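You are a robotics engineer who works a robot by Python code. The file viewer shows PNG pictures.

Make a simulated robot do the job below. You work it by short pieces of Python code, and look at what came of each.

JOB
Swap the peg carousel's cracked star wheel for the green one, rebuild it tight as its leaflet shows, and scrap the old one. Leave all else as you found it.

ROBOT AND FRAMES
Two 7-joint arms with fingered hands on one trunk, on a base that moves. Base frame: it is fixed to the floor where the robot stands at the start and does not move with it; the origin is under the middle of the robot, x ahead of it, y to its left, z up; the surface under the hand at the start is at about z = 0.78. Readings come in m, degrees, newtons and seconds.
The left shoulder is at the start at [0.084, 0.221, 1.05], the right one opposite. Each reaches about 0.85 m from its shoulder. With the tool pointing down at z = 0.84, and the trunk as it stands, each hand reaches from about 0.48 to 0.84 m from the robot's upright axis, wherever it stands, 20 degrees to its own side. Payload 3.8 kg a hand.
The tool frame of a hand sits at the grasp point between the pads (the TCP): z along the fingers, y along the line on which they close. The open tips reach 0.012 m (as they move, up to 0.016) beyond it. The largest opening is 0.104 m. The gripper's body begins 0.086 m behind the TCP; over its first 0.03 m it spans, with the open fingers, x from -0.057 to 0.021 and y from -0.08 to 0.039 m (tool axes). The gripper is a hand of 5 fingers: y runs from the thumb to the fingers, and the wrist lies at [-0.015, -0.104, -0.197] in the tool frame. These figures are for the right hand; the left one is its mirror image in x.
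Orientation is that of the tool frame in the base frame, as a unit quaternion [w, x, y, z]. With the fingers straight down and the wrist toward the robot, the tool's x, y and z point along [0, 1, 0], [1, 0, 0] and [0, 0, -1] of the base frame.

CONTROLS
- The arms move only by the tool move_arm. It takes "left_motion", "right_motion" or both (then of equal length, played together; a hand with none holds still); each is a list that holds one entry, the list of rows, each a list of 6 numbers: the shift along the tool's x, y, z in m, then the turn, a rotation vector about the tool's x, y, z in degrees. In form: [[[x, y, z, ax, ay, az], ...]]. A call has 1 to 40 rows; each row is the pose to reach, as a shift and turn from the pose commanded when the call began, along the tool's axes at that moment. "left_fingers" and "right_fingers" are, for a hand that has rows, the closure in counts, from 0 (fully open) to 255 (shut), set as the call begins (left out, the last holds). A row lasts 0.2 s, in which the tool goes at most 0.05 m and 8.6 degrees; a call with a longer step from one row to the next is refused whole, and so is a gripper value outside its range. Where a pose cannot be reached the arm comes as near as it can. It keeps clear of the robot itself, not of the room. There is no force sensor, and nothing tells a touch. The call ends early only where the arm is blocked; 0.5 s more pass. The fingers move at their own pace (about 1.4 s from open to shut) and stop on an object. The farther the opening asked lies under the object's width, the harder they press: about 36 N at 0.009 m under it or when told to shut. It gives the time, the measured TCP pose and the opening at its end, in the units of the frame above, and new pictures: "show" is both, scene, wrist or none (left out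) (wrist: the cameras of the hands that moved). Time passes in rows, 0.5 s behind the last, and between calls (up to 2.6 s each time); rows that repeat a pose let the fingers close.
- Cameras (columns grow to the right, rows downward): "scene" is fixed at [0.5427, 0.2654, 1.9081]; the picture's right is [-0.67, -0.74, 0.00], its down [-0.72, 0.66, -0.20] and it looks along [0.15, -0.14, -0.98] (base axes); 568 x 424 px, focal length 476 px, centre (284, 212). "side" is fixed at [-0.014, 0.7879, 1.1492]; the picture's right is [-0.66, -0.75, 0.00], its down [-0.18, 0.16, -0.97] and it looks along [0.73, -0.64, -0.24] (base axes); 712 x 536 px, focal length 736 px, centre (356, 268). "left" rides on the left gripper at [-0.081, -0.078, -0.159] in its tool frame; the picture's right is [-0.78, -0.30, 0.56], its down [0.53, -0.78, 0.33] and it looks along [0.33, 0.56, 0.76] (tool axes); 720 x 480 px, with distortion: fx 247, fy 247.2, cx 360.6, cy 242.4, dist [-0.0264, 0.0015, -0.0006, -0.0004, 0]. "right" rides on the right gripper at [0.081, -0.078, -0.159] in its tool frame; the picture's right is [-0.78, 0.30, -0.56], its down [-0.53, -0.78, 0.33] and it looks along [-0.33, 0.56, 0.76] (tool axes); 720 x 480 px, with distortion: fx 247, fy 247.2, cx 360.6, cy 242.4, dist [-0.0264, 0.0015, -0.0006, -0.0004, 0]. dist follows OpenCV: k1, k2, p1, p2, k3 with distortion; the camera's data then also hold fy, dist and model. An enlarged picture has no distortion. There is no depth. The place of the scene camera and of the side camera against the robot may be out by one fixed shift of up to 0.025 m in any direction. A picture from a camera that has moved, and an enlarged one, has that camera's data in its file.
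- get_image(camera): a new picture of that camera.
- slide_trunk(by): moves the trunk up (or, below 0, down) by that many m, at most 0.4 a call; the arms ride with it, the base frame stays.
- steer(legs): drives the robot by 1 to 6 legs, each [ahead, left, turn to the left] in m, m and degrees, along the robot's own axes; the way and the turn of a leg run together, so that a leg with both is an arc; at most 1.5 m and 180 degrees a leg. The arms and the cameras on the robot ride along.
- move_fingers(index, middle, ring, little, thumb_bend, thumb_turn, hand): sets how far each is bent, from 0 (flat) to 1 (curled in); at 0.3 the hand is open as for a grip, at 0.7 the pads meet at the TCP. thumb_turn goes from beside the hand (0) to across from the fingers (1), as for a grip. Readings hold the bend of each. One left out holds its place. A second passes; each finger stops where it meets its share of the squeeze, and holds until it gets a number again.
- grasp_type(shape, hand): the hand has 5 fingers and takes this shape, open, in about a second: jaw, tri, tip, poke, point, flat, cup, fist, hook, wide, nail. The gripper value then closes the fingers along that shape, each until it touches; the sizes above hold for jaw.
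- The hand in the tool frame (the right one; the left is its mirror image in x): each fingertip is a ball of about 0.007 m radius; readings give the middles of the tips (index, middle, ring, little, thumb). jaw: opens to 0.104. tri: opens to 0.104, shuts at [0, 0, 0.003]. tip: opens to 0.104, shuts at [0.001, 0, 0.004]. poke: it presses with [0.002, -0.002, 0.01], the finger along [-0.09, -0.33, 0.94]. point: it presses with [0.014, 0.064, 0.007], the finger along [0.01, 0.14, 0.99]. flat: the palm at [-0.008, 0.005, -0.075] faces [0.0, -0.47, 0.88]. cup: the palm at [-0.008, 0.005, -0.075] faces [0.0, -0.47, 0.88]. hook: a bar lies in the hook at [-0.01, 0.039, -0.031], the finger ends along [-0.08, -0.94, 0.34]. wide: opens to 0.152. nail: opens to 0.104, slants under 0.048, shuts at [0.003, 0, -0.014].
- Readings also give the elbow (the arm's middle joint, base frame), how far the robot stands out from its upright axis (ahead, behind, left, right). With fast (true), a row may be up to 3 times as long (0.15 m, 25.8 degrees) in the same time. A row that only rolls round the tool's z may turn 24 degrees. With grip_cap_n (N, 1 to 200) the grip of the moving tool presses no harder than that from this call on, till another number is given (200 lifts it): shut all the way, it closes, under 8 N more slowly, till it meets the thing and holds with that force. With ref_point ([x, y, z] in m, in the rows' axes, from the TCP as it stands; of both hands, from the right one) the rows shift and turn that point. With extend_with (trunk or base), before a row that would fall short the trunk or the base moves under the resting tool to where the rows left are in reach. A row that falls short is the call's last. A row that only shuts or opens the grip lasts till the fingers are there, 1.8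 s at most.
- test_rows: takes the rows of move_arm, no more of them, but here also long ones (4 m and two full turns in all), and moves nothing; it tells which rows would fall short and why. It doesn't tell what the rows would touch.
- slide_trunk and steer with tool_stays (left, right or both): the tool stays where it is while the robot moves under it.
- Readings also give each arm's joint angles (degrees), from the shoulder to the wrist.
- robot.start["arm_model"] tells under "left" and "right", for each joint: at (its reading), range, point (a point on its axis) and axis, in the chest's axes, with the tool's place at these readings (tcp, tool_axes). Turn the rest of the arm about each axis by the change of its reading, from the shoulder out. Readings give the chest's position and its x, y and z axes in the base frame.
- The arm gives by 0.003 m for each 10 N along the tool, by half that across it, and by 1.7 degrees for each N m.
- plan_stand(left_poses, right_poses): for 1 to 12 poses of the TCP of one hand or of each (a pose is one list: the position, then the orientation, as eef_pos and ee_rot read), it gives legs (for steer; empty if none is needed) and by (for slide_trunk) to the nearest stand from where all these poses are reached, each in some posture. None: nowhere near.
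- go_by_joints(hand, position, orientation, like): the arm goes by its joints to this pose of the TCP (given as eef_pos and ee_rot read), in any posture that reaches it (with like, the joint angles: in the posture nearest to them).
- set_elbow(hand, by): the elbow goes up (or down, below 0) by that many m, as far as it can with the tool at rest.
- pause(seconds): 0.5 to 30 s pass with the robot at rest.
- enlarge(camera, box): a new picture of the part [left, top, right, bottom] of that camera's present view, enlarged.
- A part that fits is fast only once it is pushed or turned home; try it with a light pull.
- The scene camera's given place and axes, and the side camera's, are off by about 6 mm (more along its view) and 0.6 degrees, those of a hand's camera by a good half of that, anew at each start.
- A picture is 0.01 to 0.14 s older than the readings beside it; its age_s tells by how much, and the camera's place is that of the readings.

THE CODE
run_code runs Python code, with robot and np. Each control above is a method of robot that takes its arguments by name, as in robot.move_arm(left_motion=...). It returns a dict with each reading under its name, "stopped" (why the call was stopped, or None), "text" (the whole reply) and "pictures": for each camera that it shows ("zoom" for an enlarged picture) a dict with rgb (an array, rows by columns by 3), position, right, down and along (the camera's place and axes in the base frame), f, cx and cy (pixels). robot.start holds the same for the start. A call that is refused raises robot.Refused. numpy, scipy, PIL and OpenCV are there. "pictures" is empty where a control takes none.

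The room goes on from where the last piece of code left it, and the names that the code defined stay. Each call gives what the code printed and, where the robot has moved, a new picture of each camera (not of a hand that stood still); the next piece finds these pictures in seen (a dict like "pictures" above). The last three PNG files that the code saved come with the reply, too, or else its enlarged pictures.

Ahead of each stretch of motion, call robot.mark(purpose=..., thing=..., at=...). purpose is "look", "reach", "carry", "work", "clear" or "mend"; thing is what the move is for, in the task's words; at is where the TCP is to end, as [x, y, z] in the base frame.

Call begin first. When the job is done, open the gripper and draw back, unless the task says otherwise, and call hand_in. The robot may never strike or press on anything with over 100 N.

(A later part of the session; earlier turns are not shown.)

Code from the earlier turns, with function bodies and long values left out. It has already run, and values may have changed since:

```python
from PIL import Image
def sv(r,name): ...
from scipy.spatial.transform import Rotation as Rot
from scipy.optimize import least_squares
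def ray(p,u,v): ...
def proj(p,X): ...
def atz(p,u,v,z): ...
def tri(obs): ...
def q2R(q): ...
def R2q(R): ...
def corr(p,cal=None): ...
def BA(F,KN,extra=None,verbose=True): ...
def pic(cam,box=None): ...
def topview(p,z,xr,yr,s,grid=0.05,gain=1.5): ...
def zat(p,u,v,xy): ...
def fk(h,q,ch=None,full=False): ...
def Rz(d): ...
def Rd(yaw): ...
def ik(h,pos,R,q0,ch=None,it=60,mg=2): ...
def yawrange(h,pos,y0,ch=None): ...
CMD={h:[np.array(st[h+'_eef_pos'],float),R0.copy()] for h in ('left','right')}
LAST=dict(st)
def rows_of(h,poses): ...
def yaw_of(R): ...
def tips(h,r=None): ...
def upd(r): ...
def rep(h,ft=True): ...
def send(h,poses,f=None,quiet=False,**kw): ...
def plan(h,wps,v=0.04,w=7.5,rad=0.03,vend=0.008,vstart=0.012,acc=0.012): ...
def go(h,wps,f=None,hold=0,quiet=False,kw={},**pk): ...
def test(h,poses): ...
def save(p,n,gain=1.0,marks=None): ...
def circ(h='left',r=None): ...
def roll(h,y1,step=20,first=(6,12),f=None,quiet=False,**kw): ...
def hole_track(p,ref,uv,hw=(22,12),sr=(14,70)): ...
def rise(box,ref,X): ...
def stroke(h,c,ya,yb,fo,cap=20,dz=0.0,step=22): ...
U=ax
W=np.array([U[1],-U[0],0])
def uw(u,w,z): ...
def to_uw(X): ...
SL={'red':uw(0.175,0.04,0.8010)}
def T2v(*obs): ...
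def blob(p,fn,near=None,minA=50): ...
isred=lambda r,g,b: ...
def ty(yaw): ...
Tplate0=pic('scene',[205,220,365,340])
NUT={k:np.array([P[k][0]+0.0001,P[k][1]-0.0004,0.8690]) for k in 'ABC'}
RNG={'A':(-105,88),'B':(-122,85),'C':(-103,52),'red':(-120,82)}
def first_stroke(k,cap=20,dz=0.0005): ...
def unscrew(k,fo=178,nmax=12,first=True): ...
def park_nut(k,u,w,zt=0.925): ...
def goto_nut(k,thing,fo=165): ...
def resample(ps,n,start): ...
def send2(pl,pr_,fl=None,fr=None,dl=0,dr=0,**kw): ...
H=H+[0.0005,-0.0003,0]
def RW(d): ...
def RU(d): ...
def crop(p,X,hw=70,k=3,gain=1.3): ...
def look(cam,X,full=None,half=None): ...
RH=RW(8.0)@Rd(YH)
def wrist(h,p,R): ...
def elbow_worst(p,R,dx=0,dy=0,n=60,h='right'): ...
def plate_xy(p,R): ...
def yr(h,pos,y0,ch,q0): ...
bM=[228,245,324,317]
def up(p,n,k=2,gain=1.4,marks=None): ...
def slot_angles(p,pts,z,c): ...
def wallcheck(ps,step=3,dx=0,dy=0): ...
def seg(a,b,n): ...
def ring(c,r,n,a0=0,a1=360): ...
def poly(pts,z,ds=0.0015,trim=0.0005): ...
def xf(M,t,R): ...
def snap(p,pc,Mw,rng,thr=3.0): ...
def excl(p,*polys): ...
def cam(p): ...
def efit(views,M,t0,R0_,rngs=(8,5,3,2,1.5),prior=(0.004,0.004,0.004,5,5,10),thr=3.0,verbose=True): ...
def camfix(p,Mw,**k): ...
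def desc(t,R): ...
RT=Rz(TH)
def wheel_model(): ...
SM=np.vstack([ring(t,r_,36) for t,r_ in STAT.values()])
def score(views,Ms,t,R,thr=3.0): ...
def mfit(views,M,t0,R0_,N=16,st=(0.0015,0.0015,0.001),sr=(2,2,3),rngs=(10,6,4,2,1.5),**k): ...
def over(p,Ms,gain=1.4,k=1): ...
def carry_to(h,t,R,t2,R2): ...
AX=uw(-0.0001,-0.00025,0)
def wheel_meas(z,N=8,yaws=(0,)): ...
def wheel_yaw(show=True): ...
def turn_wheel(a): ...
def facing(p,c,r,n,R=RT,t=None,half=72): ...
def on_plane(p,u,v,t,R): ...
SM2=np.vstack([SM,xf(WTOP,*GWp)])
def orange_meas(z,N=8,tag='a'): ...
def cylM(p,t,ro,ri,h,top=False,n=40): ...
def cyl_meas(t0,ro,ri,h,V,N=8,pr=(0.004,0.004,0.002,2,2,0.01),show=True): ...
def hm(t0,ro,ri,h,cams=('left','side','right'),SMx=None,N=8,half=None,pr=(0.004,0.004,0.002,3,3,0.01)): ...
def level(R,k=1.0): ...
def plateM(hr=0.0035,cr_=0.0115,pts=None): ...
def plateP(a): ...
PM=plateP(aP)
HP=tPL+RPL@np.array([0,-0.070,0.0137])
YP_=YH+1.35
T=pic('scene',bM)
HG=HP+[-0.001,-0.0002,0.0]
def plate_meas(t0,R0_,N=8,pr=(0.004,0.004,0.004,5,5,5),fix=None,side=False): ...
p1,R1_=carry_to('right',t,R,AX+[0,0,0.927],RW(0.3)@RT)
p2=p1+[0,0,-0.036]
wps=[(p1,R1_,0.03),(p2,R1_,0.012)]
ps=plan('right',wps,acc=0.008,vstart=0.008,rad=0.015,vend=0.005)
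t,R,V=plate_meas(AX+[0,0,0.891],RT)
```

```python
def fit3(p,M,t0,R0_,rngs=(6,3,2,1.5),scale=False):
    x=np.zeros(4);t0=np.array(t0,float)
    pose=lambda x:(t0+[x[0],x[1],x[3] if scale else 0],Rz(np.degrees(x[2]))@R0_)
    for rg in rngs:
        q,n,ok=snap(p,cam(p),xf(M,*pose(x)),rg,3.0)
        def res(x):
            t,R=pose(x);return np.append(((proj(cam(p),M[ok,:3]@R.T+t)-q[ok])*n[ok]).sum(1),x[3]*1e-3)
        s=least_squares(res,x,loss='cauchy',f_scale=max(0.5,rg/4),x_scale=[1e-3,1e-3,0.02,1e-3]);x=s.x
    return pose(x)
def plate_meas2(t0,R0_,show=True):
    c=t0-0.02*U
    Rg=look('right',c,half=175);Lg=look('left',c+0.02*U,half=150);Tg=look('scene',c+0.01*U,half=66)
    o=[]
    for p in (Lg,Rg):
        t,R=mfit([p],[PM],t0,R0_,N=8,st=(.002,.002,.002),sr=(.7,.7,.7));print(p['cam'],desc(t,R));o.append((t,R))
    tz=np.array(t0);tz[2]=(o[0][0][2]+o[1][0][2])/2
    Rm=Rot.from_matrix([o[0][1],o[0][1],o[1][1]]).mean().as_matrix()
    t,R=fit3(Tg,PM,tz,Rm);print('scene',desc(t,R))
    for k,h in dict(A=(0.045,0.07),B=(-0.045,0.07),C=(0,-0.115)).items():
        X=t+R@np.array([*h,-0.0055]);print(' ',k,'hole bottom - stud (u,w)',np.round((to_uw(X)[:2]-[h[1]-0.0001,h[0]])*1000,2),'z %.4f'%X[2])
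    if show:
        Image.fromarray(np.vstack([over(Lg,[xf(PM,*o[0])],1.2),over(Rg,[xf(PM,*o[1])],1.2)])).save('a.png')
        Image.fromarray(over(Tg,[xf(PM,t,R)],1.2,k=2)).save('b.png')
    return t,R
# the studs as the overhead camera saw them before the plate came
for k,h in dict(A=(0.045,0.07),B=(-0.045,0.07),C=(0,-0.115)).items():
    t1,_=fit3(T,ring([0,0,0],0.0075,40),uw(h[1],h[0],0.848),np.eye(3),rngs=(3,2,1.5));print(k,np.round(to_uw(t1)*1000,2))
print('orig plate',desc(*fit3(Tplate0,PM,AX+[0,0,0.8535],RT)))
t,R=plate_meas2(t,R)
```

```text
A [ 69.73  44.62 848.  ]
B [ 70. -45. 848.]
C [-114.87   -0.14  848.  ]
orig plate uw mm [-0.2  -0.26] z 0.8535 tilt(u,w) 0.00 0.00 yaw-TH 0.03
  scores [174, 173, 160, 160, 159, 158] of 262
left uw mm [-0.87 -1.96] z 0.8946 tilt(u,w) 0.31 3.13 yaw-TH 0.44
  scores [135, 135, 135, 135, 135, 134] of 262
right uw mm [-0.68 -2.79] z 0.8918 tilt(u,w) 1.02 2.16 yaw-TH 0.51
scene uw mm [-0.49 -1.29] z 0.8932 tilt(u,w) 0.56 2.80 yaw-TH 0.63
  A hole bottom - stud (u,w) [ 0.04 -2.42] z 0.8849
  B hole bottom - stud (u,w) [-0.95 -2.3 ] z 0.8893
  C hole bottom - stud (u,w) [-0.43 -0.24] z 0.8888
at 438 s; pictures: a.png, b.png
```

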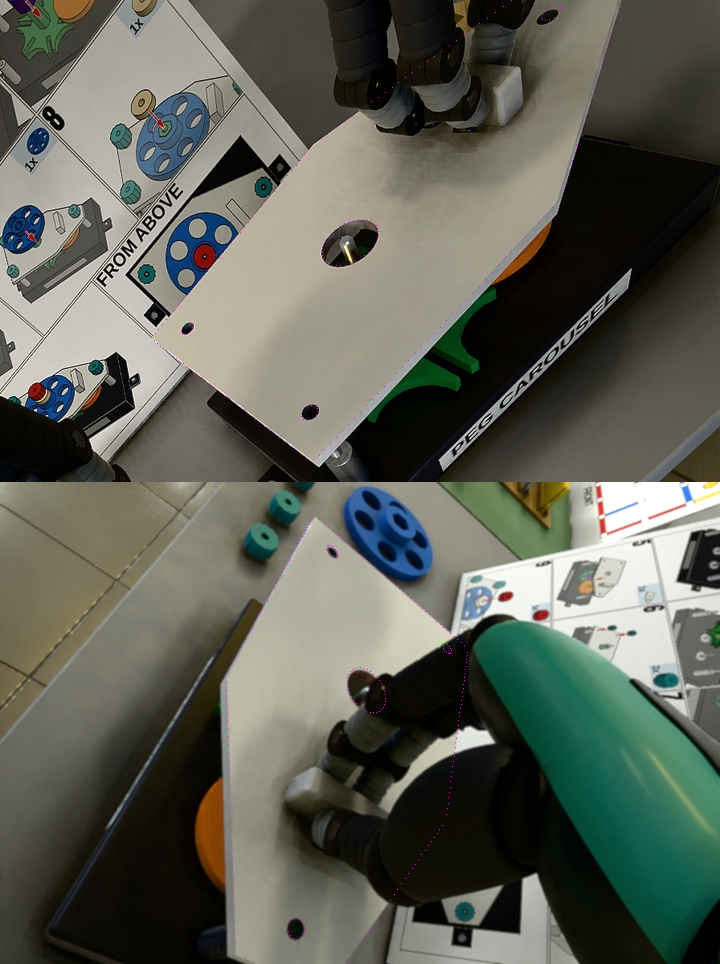

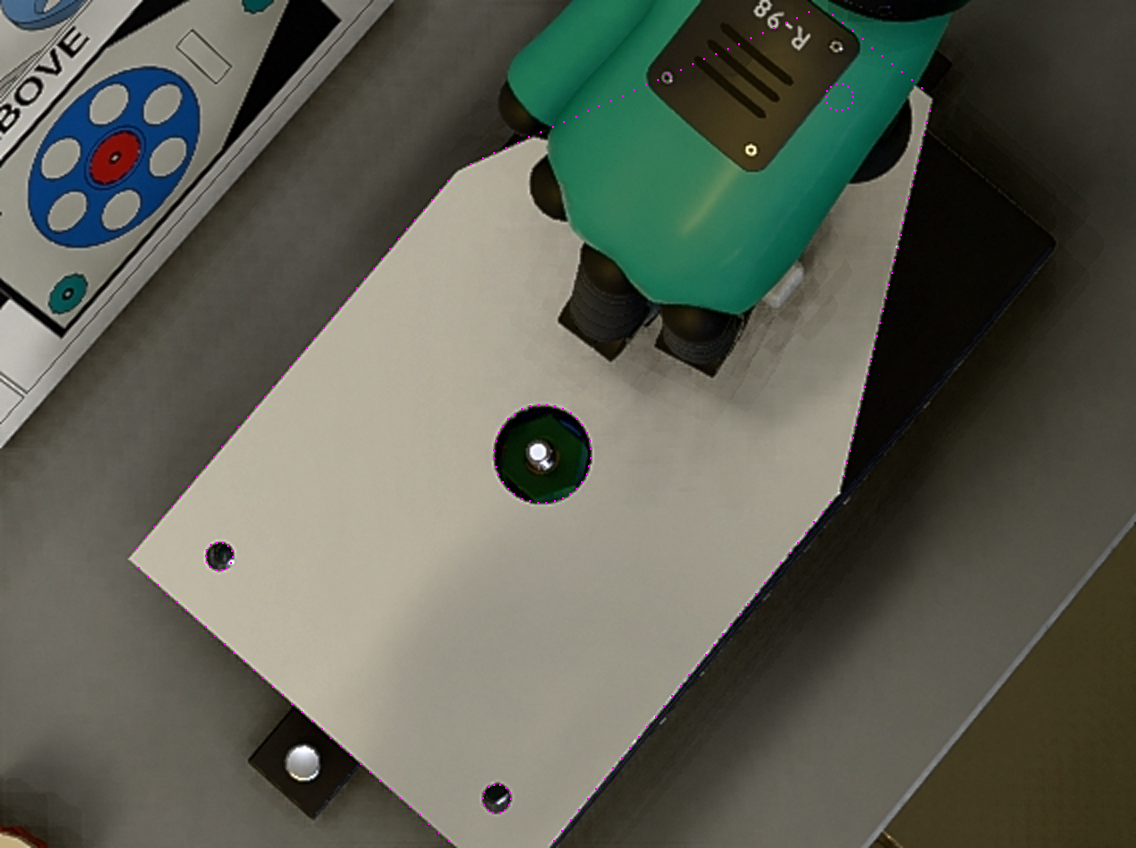

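```python
Rt_=Rot.from_rotvec(np.cross([0,0,1],R[:,2])*0.08).as_matrix()@RT
p1,R1_=carry_to('right',t,R,uw(-0.0001,-0.0001,0.890),Rt_)
r=send('right',[(p1,R1_),(p1+[0,0,-0.004],R1_),(p1+[0,0,-0.009],R1_),(p1+[0,0,-0.0125],R1_)])
t,R=plate_meas2(AX+[0,0,0.8775],RT)
```

```text
right t 438.7 stop None pos [0.5939 0.1836 0.8892] yaw 95.2 err mm [-0.4 -0.5  0.2] rot err [ 0.1 -0.  -0.2] gap 0.0031
   tips [[9.0, 9.5, 4.3], [-8.7, 10.3, 3.4], [-25.2, -3.8, -64.8], [-36.7, -5.9, -70.1], [-0.1, -9.8, 3.8]] bend [0.68, 0.68, 1.0, 1.0, 0.68, 1.0] q [103.3, 21.6, -82.6, 68.2, 117.6, -67.6, -54.3]
  scores [183, 171, 171, 170, 169, 163] of 262
left uw mm [-1.22  1.2 ] z 0.8777 tilt(u,w) 0.18 0.23 yaw-TH -0.02
  scores [124, 122, 119, 117, 116, 112] of 262
right uw mm [-4.85 -0.6 ] z 0.8756 tilt(u,w) -0.53 -1.04 yaw-TH 0.09
scene uw mm [-0.58  1.33] z 0.8766 tilt(u,w) -0.05 -0.20 yaw-TH 0.04
  A hole bottom - stud (u,w) [-0.44  1.3 ] z 0.8713
  B hole bottom - stud (u,w) [-0.51  1.3 ] z 0.8710
  C hole bottom - stud (u,w) [-0.48  1.43] z 0.8710
at 439 s; pictures: scene, right, side, a.png, b.png
```

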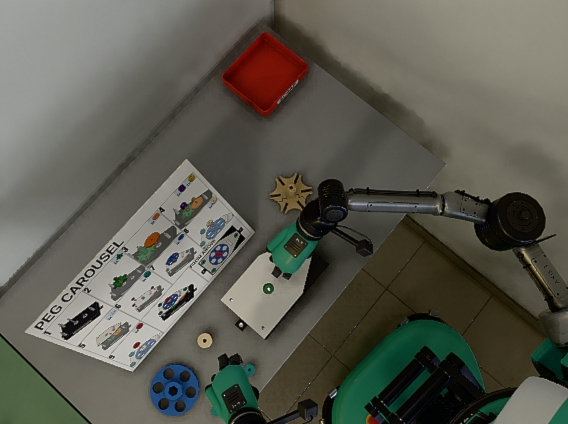

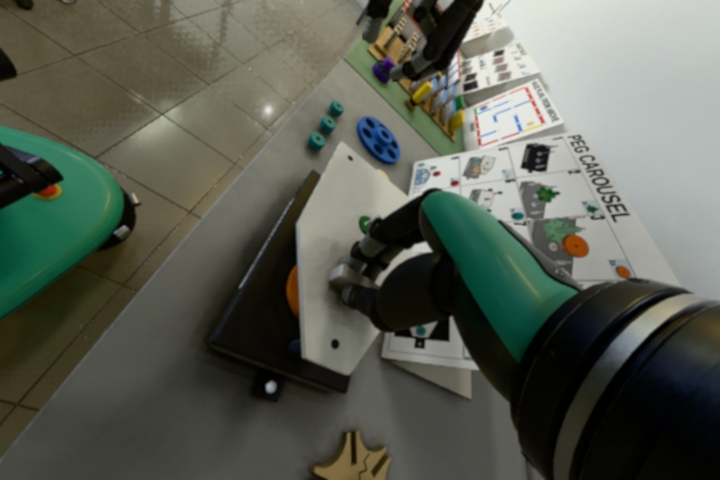

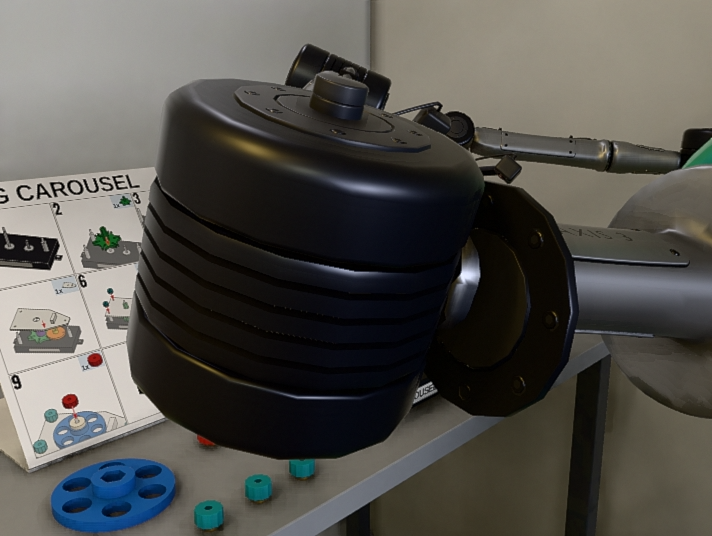

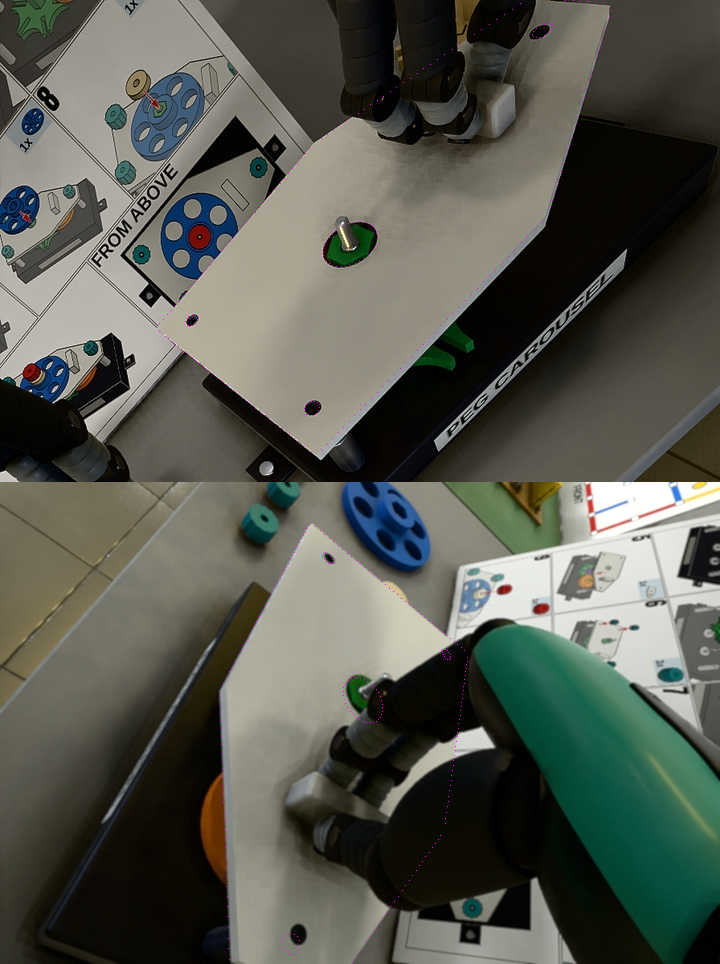

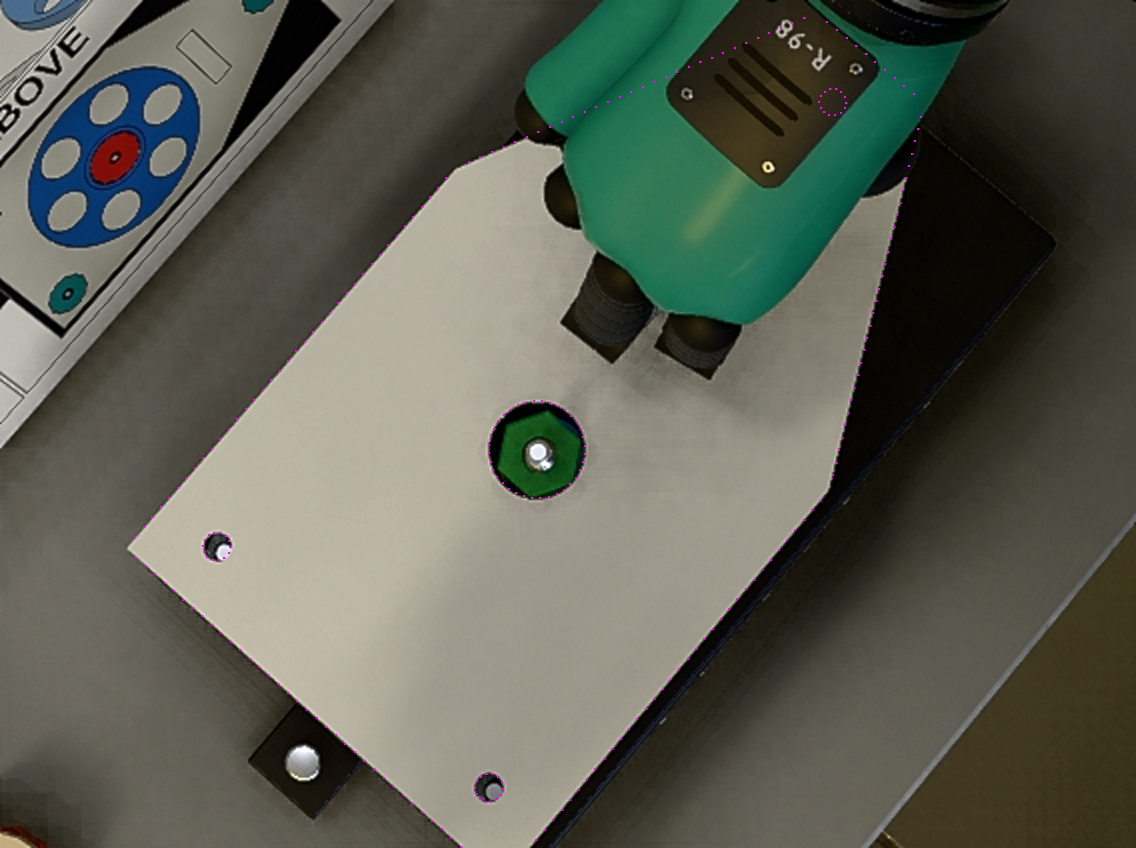

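```python
p0,R0c=CMD['right'];p1=p0+0.0004*U-0.0013*W
r=send('right',[(p1+[0,0,-0.001],R0c),(p1+[0,0,-0.003],R0c),(p1+[0,0,-0.006],R0c),(p1+[0,0,-0.0085],R0c)])
t,R=plate_meas2(AX+[0,0,0.869],RT)
```

```text
right t 439.8 stop None pos [0.5914 0.1833 0.8797] yaw 95.2 err mm [-1.6 -1.  -0.8] rot err [ 0.1 -0.  -0.2] gap 0.0028
   tips [[9.0, 9.5, 4.3], [-8.7, 10.3, 3.4], [-25.2, -3.8, -64.8], [-36.7, -5.9, -70.1], [-0.1, -9.8, 3.8]] bend [0.68, 0.68, 1.0, 1.0, 0.68, 1.0] q [102.5, 21.9, -82.7, 69.0, 117.0, -66.9, -54.3]
  scores [172, 167, 162, 161, 161, 160] of 262
left uw mm [-0.78  0.02] z 0.8692 tilt(u,w) 0.22 -0.18 yaw-TH -0.22
  scores [126, 126, 126, 126, 126, 122] of 262
right uw mm [-0.84 -1.8 ] z 0.8680 tilt(u,w) 1.37 -1.09 yaw-TH -0.28
scene uw mm [-0.36 -0.12] z 0.8686 tilt(u,w) 0.60 -0.49 yaw-TH -0.10
  A hole bottom - stud (u,w) [-0.41  0.05] z 0.8628
  B hole bottom - stud (u,w) [-0.24  0.06] z 0.8620
  C hole bottom - stud (u,w) [-0.31 -0.29] z 0.8643
at 440 s; pictures: scene, right, side, a.png, b.png
```

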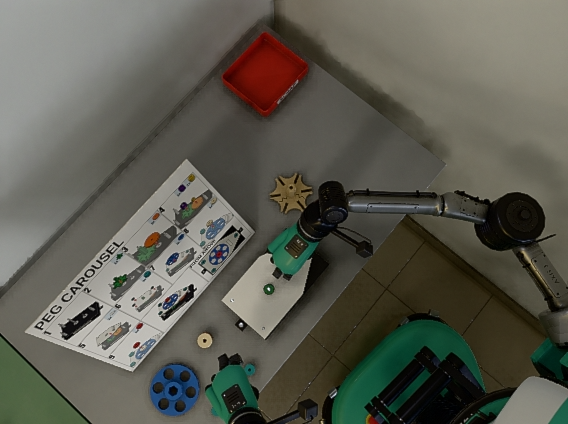

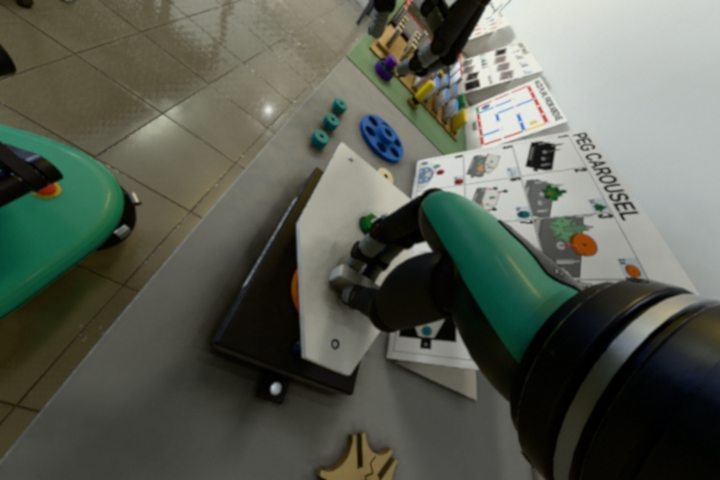

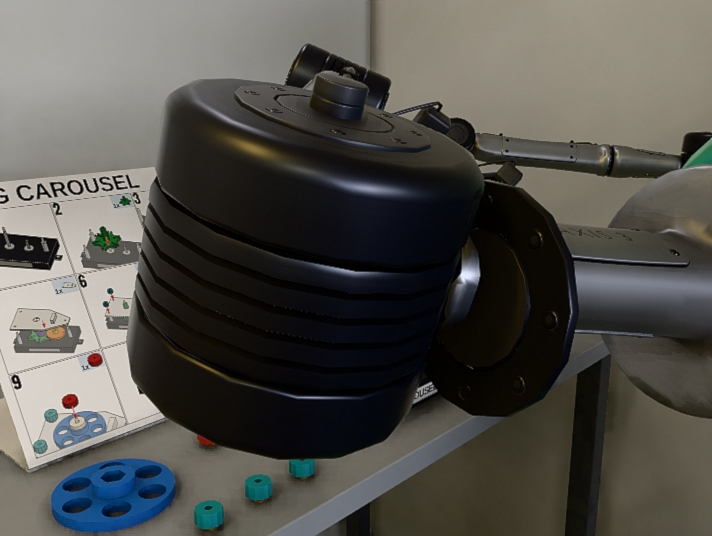

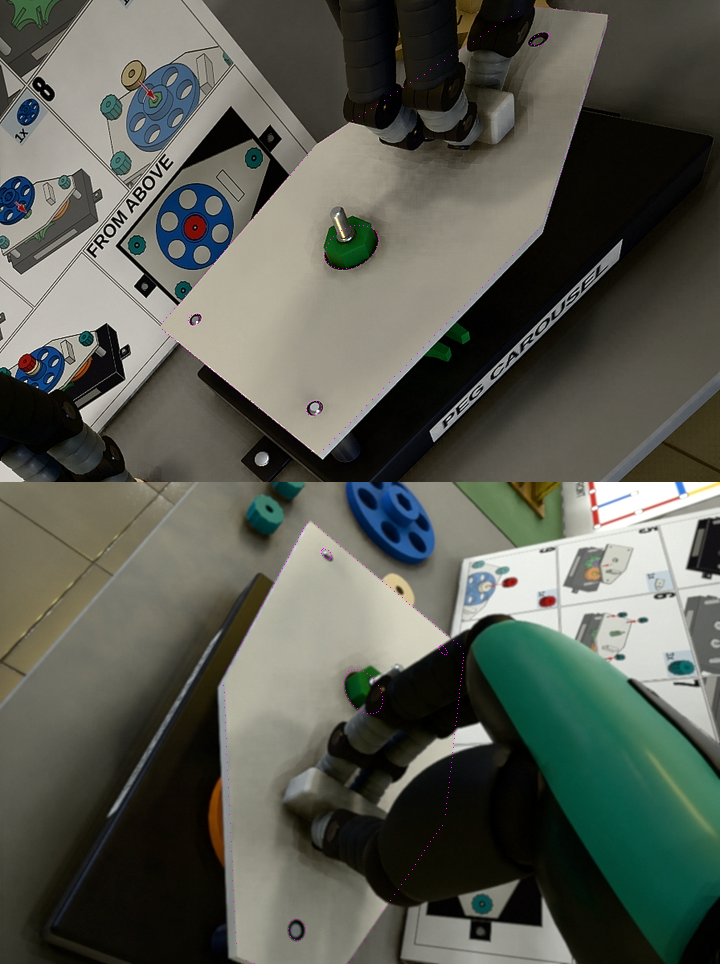

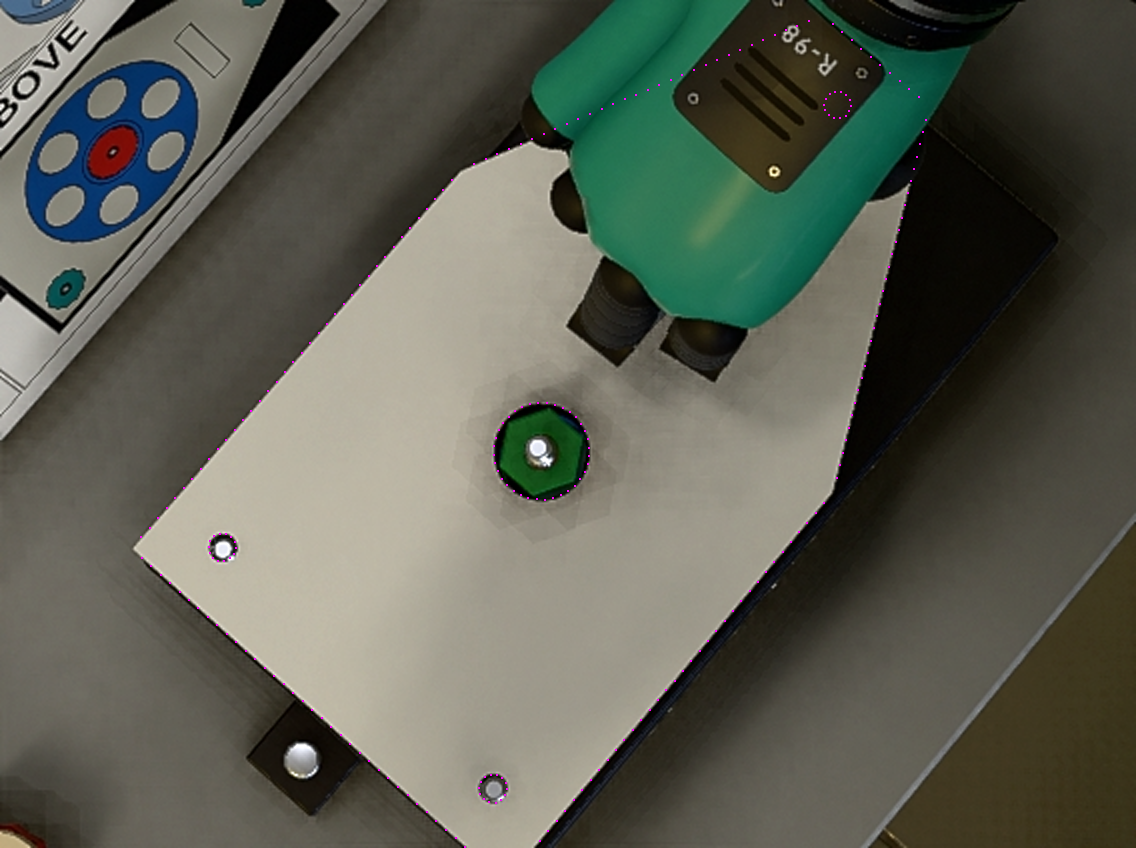

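```python
p0,R0c=CMD['right'];p1=p0+0.0002*U
r=send('right',[(p1+[0,0,-d],R0c) for d in (0.003,0.0075,0.012,0.0155)])
t,R=plate_meas2(AX+[0,0,0.8535],RT)
```

```text
right t 441.0 stop None pos [0.5904 0.184  0.8659] yaw 95.2 err mm [-2.6 -0.5  0.9] rot err [ 0.3 -0.  -0.2] gap 0.0026
   tips [[9.6, 8.8, 3.6], [-8.7, 10.3, 3.4], [-25.2, -3.8, -64.8], [-36.7, -5.9, -70.1], [-0.1, -9.8, 3.8]] bend [0.68, 0.68, 1.0, 1.0, 0.68, 1.0] q [100.9, 22.0, -82.8, 69.1, 116.2, -65.8, -55.0]
  scores [181, 179, 176, 174, 168, 168] of 262
left uw mm [-0.33 -0.13] z 0.8528 tilt(u,w) -0.33 -2.75 yaw-TH -0.09
  scores [128, 128, 126, 126, 126, 125] of 262
right uw mm [-3.68 -3.42] z 0.8589 tilt(u,w) 2.13 -1.17 yaw-TH -0.91
scene uw mm [ 0.44 -0.6 ] z 0.8559 tilt(u,w) 0.48 -2.23 yaw-TH -0.05
  A hole bottom - stud (u,w) [ 0.45 -0.34] z 0.8515
  B hole bottom - stud (u,w) [ 0.53 -0.27] z 0.8480
  C hole bottom - stud (u,w) [ 0.5  -0.53] z 0.8513
at 441 s; pictures: scene, right, side, a.png, b.png
```

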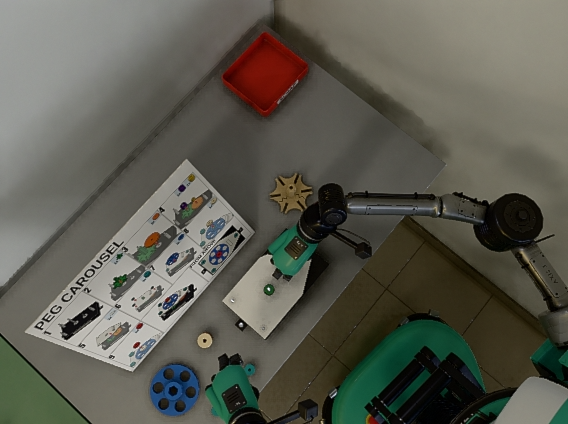

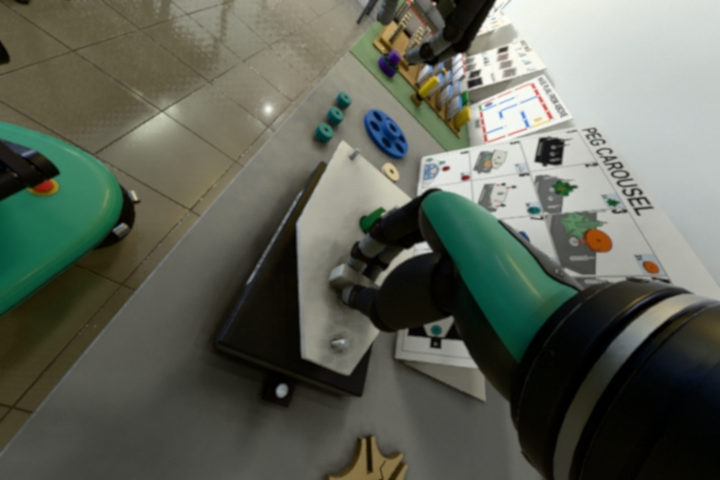

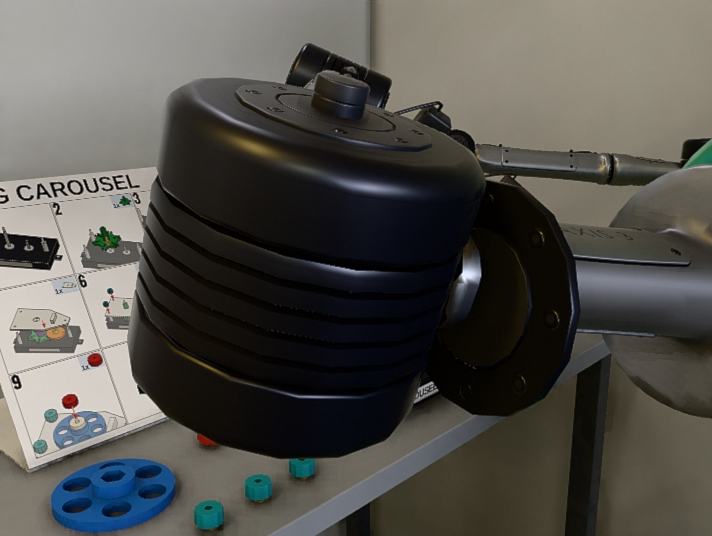

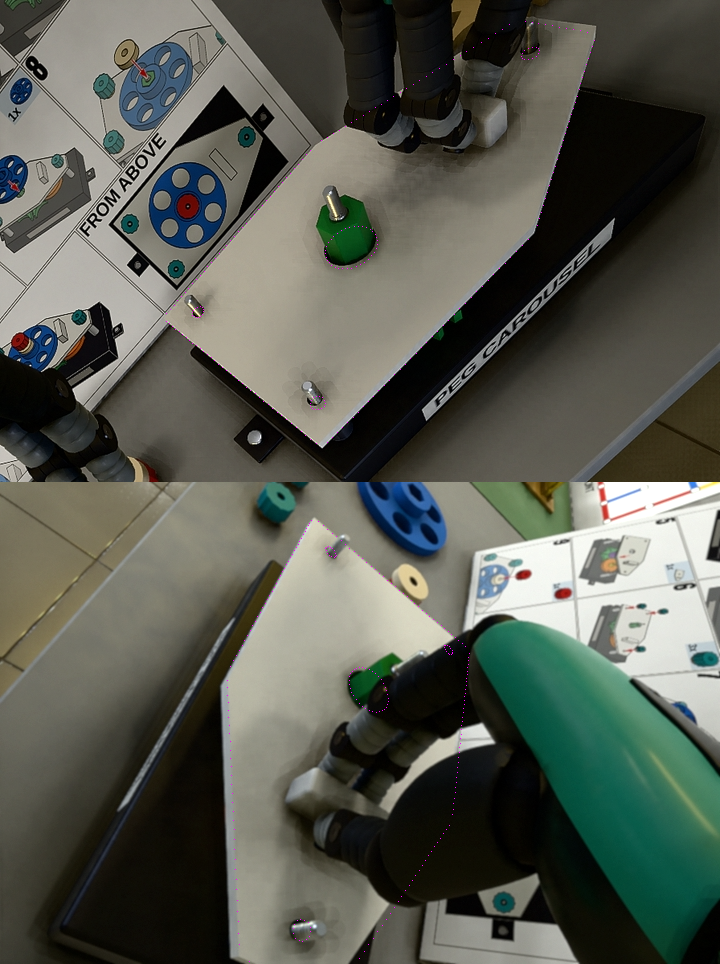

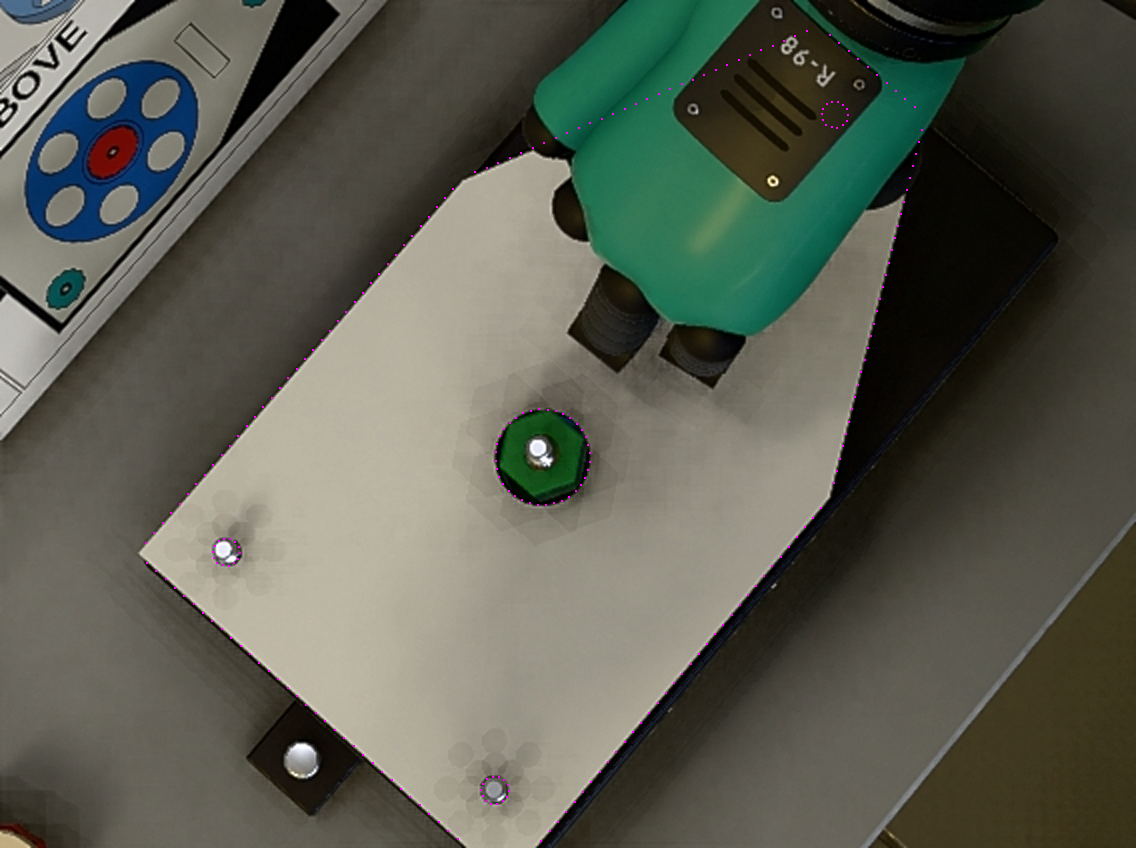

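```python
Lg=look('left',AX+[0,0,0.8535],half=150)
for dz in (0,0.001,0.002):
    t,R=efit([Lg],PM,uw(-0.0005,-0.0003,0.854+dz),RT,rngs=(4,3,2,1.5));print(desc(t,R),score([Lg],[PM],t,R))
for w_ in (-0.03,0.05,0.12,0.18):
  for y in (0,30,60):
    print(w_,y,[elbow_worst(uw(u_,w_,0.98),Rd(y),0,-0.15) for u_ in (-0.28,-0.32)])
```

```text
n 224 of 262 inl 186 med 0.29
uw mm [-0.3  -0.54] z 0.8538 tilt(u,w) 0.53 -2.19 yaw-TH -0.11 168.87661483181796
  n 240 of 262 inl 193 med 0.46
uw mm [ 0.02 -0.93] z 0.8571 tilt(u,w) -0.62 0.44 yaw-TH -0.21 179.66321224806367
  n 238 of 262 inl 193 med 0.32
uw mm [ 0.01 -0.94] z 0.8571 tilt(u,w) -0.63 0.44 yaw-TH -0.19 178.73589835748044
-0.03 0 [array([-0.557, -0.442, -0.283]), array([-0.584, -0.485, -0.323])]
-0.03 30 [array([-0.585, -0.392, -0.335]), array([-0.608, -0.43 , -0.375])]
-0.03 60 [array([-0.584, -0.412, -0.373]), array([-0.604, -0.446, -0.413])]
0.05 0 [array([-0.51 , -0.337, -0.283]), array([-0.538, -0.339, -0.323])]
0.05 30 [array([-0.534, -0.343, -0.335]), array([-0.557, -0.345, -0.375])]
0.05 60 [array([-0.519, -0.349, -0.373]), array([-0.539, -0.353, -0.413])]
0.12 0 [array([-0.436, -0.342, -0.283]), array([-0.468, -0.346, -0.323])]
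0.12 30 [array([-0.452, -0.35 , -0.335]), array([-0.478, -0.354, -0.375])]
0.12 60 [None, None]
0.18 0 [None, None]
0.18 30 [None, None]
0.18 60 [None, None]
at 441 s; pictures: 738_zoom.png
```

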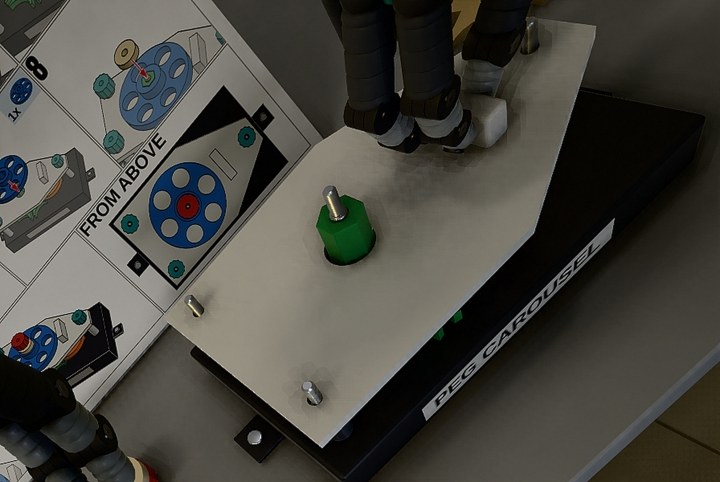

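```python
ims=[]
for k,h in dict(A=(0.045,0.07),B=(-0.045,0.07),C=(0,-0.115),M=(0,0)).items():
    X=uw(h[1],h[0],0.86 if k!='M' else 0.872);p=look('left',X,half=45)
    if k!='M': Ms=[ring(uw(h[1],h[0],0.867),0.002,30),ring(uw(h[1],h[0],0.8535),0.0034,40)]
    else: Ms=[ring(uw(0,0,0.8938),0.002,30),ring(uw(0,0,0.8535),0.012,80)]
    ims.append(over(p,Ms,1.3))
Image.fromarray(np.vstack([np.hstack(ims[:2]),np.hstack(ims[2:])])).save('a.png')
```

```text
at 441 s; pictures: a.png
```

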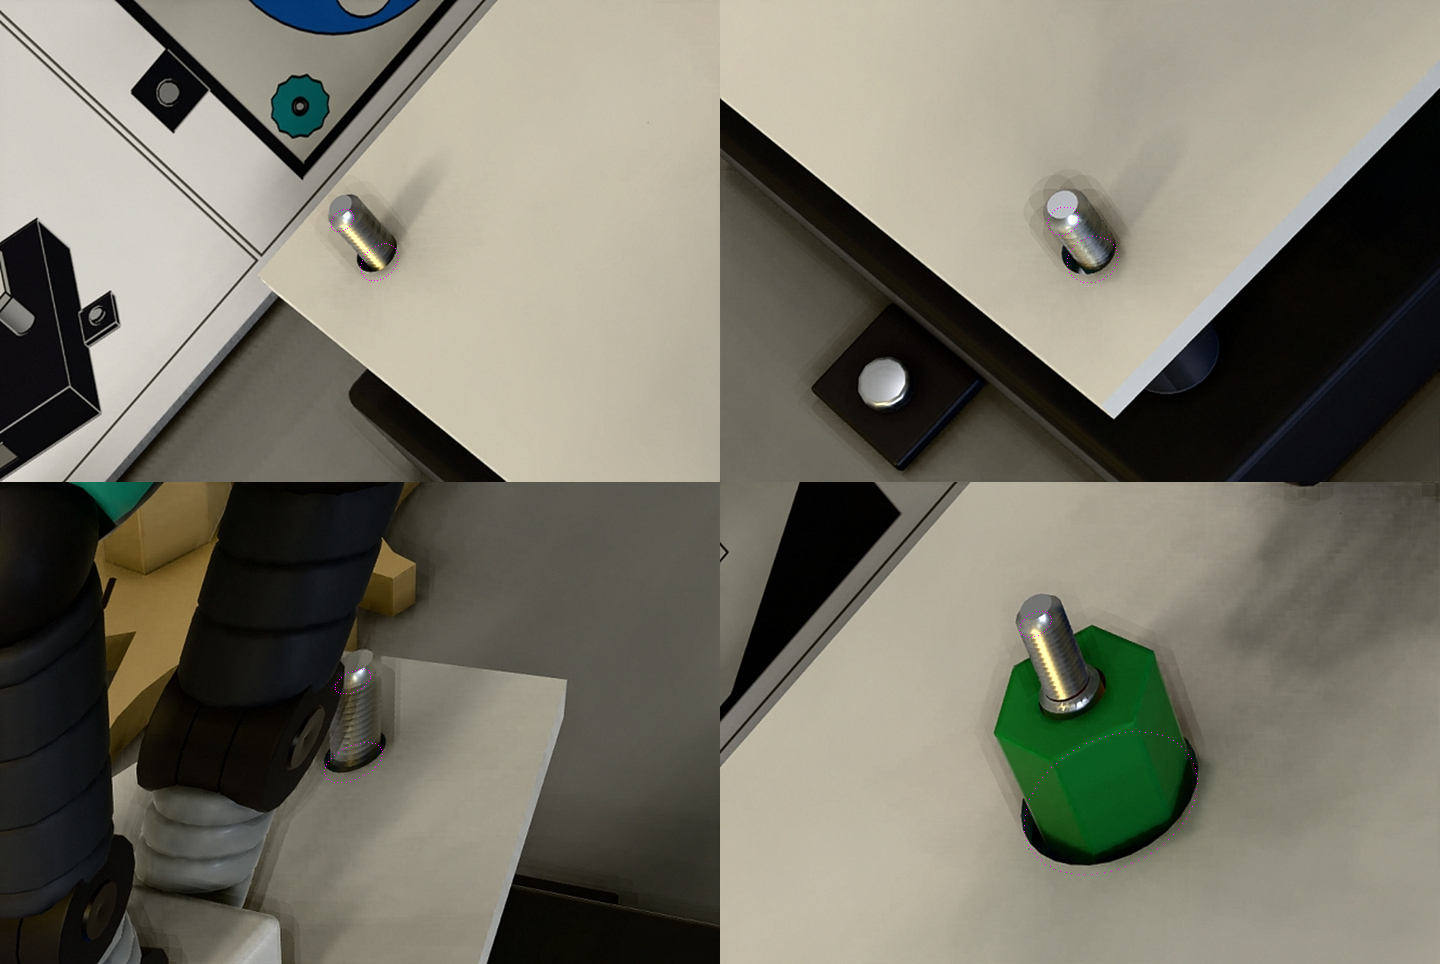

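```python
for (u_,w_,z_,y) in [(-0.33,0.11,1.02,20),(-0.32,0.11,1.02,15),(-0.32,0.10,1.03,10),(-0.33,0.11,1.0,10)]:
    print(u_,w_,z_,y,elbow_worst(uw(u_,w_,z_),Rd(y),0,-0.15))
RR=uw(-0.32,0.105,1.015)+[0,0.15,0];print(to_uw(RR))
p0,R0c=CMD['right']
ps=[(p0,R0c)]+plan('right',[(p0+[0,0,0.03],R0c,0.02),(p0+[0,0,0.07],Rd(85)),(RR,15)],w=8.4)
print(len(ps),wallcheck(ps));test('right',ps)
```

```text
-0.33 0.11 1.02 20 [-0.487 -0.352 -0.369]
-0.32 0.11 1.02 15 [-0.48 -0.35 -0.35]
-0.32 0.1 1.03 10 [-0.487 -0.348 -0.341]
-0.33 0.11 1.0 10 [-0.492 -0.351 -0.351]
[-0.171   0.1226  1.015 ]
13 (np.float64(-0.383), 0)
every row is in reach
right fingertips at the last pose, as now bent (base frame): [[0.733, 0.109, 1.01], [0.738, 0.092, 1.01], [0.729, 0.073, 1.079], [0.73, 0.061, 1.085], [0.717, 0.096, 1.011]]
at 441 s; pictures: scene, side
```

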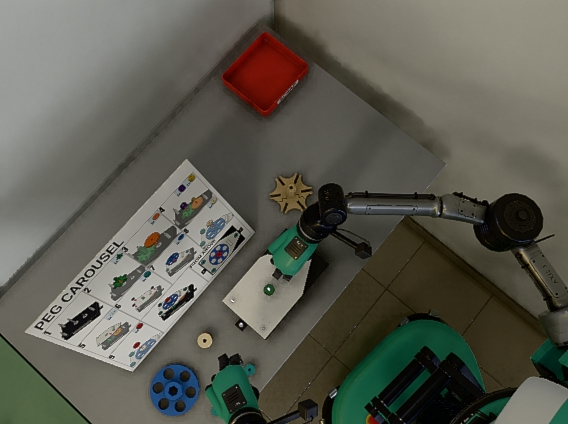

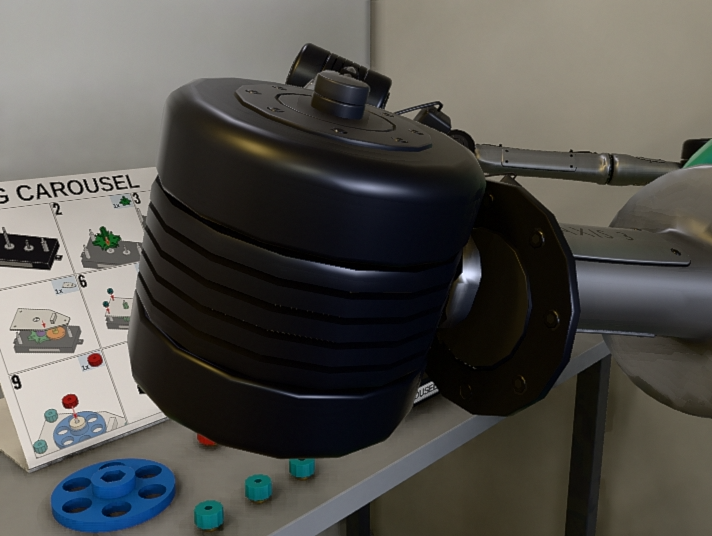

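```python
robot.mark(purpose='clear',thing='top plate',at=RR.tolist())
ps[0]=(p0+[0,0,0.0005],R0c)
r=send('right',ps,195)
print('elbow',to_uw(LAST['right_elbow']),'after shift',to_uw(np.array(LAST['right_elbow'])-[0,0.15,0]),LAST['stands out'],LAST['robot x, y, heading'],LAST['chest position'])
print('plate',desc(*fit3(pic('scene',bM),PM,AX+[0,0,0.8535],RT)))
```

```text
right t 445.1 stop None pos [0.7273 0.0978 1.0144] yaw 15.0 err mm [-0.3 -1.1 -0.6] rot err [-0.2 -0.  -0. ] gap 0.0243
   tips [[9.0, 19.3, 3.8], [-9.3, 18.9, 4.2], [-24.8, -6.2, -54.7], [-35.9, -8.5, -62.1], [0.7, -20.6, 3.1]] bend [0.61, 0.61, 0.95, 0.96, 0.61, 1.0] q [126.0, 14.4, -100.1, 52.0, 94.4, -65.0, 24.4]
elbow [-0.3387 -0.2746  1.1526] after shift [-0.4877 -0.2921  1.1526] [0.787, 0.32, 0.574, 0.339] [-0.0006, 0.1501, 0.3] [0.0442, 0.1511, 1.0608]
plate uw mm [ 0.49 -0.37] z 0.8535 tilt(u,w) 0.00 0.00 yaw-TH -0.07
at 445 s; pictures: scene, right, side, 750_zoom.png
```

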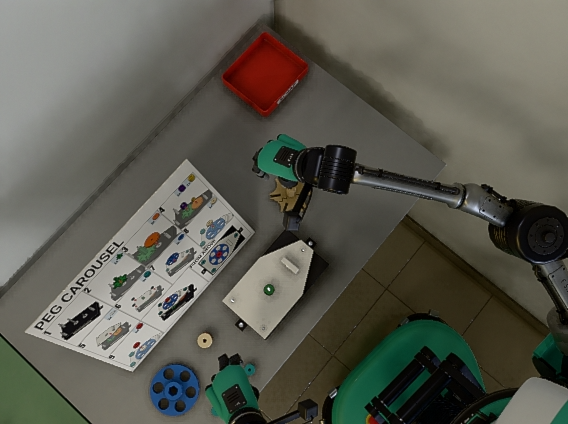

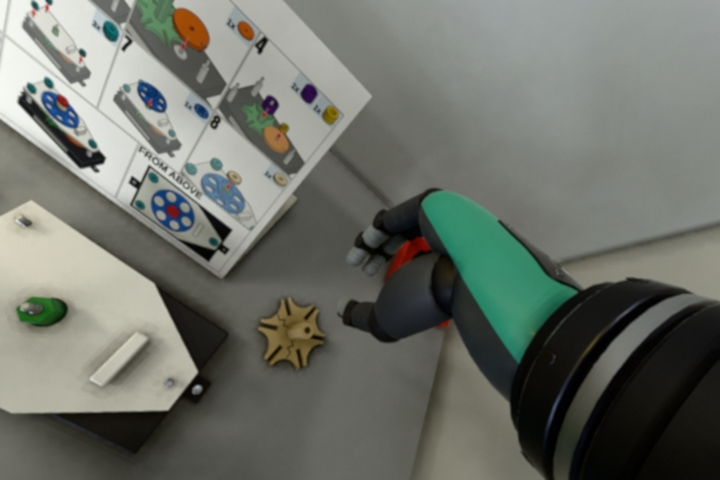

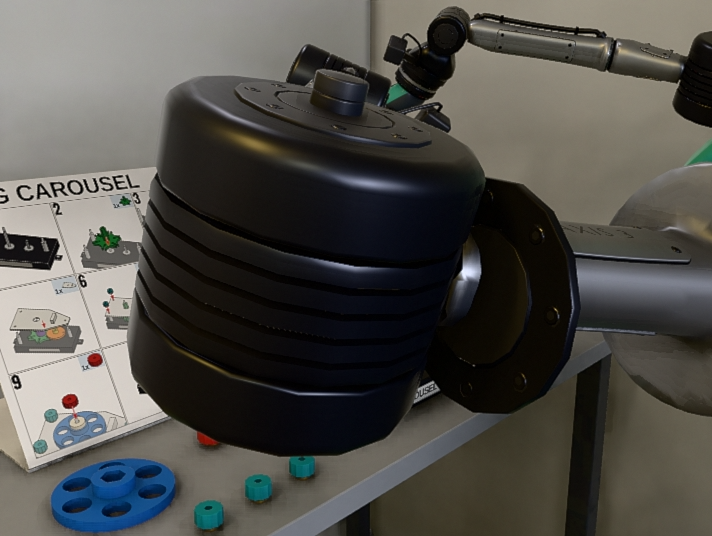

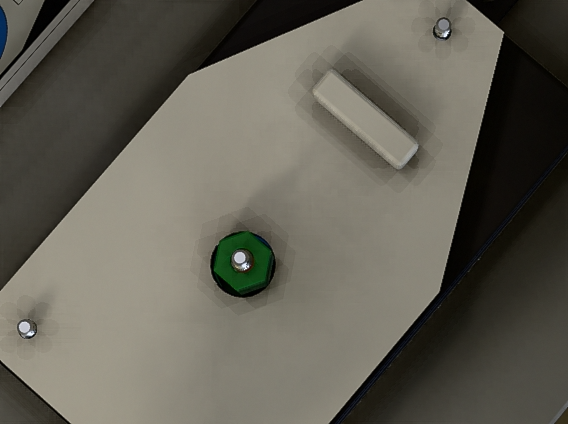

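```python
robot.mark(purpose='reach',thing='teal nut',at=[float(x) for x in SL['B']])
r=robot.steer(legs=[[0,-0.145,0]],tool_stays='left');upd(r)
print(r['stopped'],LAST['robot x, y, heading'],to_uw(LAST['right_elbow']))
for h in ('left','right'):
    print(h,np.round((np.array(LAST[h+'_eef_pos'])-CMD[h][0])*1000,1),np.round(Rot.from_matrix(q2R(LAST[h+'_ee_rot'])@CMD[h][1].T).as_rotvec(degrees=True),2),LAST[h+'_joint angles'])
print({k:SL[k] for k in 'ABC'},NUT,RNG)
print(r['text'][-900:])
```

```text
None [-0.0009, 0.0034, -0.2] [-0.4866 -0.2853  1.1535]
left [ 1.3 -1.1  1.5] [ 0.32 -0.03 -0.14] [-22.2, 84.3, 55.6, 114.3, 86.6, -72.3, 10.4]
right [  -0.9 -146.1   -0.1] [-0.16 -0.02  0.11] [126.0, 14.5, -100.1, 52.1, 94.4, -64.9, 24.3]
{'A': array([0.4813, 0.4586, 0.7977]), 'B': array([0.4877, 0.404 , 0.7972]), 'C': array([0.4729, 0.513 , 0.7981])} {'A': array([0.6221, 0.3285, 0.869 ]), 'B': array([0.5335, 0.3178, 0.869 ]), 'C': array([0.5994, 0.14  , 0.8698])} {'A': (-102, 86), 'B': (-122, 85), 'C': (-103, 42), 'red': (-120, 82)}
 0.023, 0.0032], [0.0248, -0.0068, -0.0555], [0.0361, -0.0088, -0.0622], [0.0004, -0.0241, 0.0031]]
left_joint angles: [-22.2, 84.3, 55.6, 114.3, 86.6, -72.3, 10.4]
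left_elbow: [0.0932, 0.5206, 1.0386]
right_eef_pos: [0.7267, -0.0472, 1.0149]
right_ee_rot: [0.001, 0.608, 0.794, -0.001]
right_finger_gap: 0.0243
right_shape: tri
right_bend: [0.61, 0.61, 0.95, 0.96, 0.61, 1.0]
right_fingertips: [[0.009, 0.0193, 0.0038], [-0.0093, 0.0189, 0.0042], [-0.0248, -0.0062, -0.0547], [-0.0359, -0.0085, -0.0621], [0.0007, -0.0206, 0.0031]]
right_joint angles: [126.0, 14.5, -100.1, 52.1, 94.4, -64.9, 24.3]
right_elbow: [0.3595, -0.2622, 1.1535]
trunk travel left (down, up): [-0.141, 0.315]
robot x, y, heading: [-0.0009, 0.0034, -0.2]
stands out: [0.786, 0.32, 0.576, 0.34]
chest position: [0.0444, 0.0038, 1.0626]
chest axes: [[0.9665, 0.0009, -0.2565], [-0.0008, 1.0, 0.0007], [0.2565, -0.0005, 0.9665]]
at 449 s; pictures: scene, right, side
```

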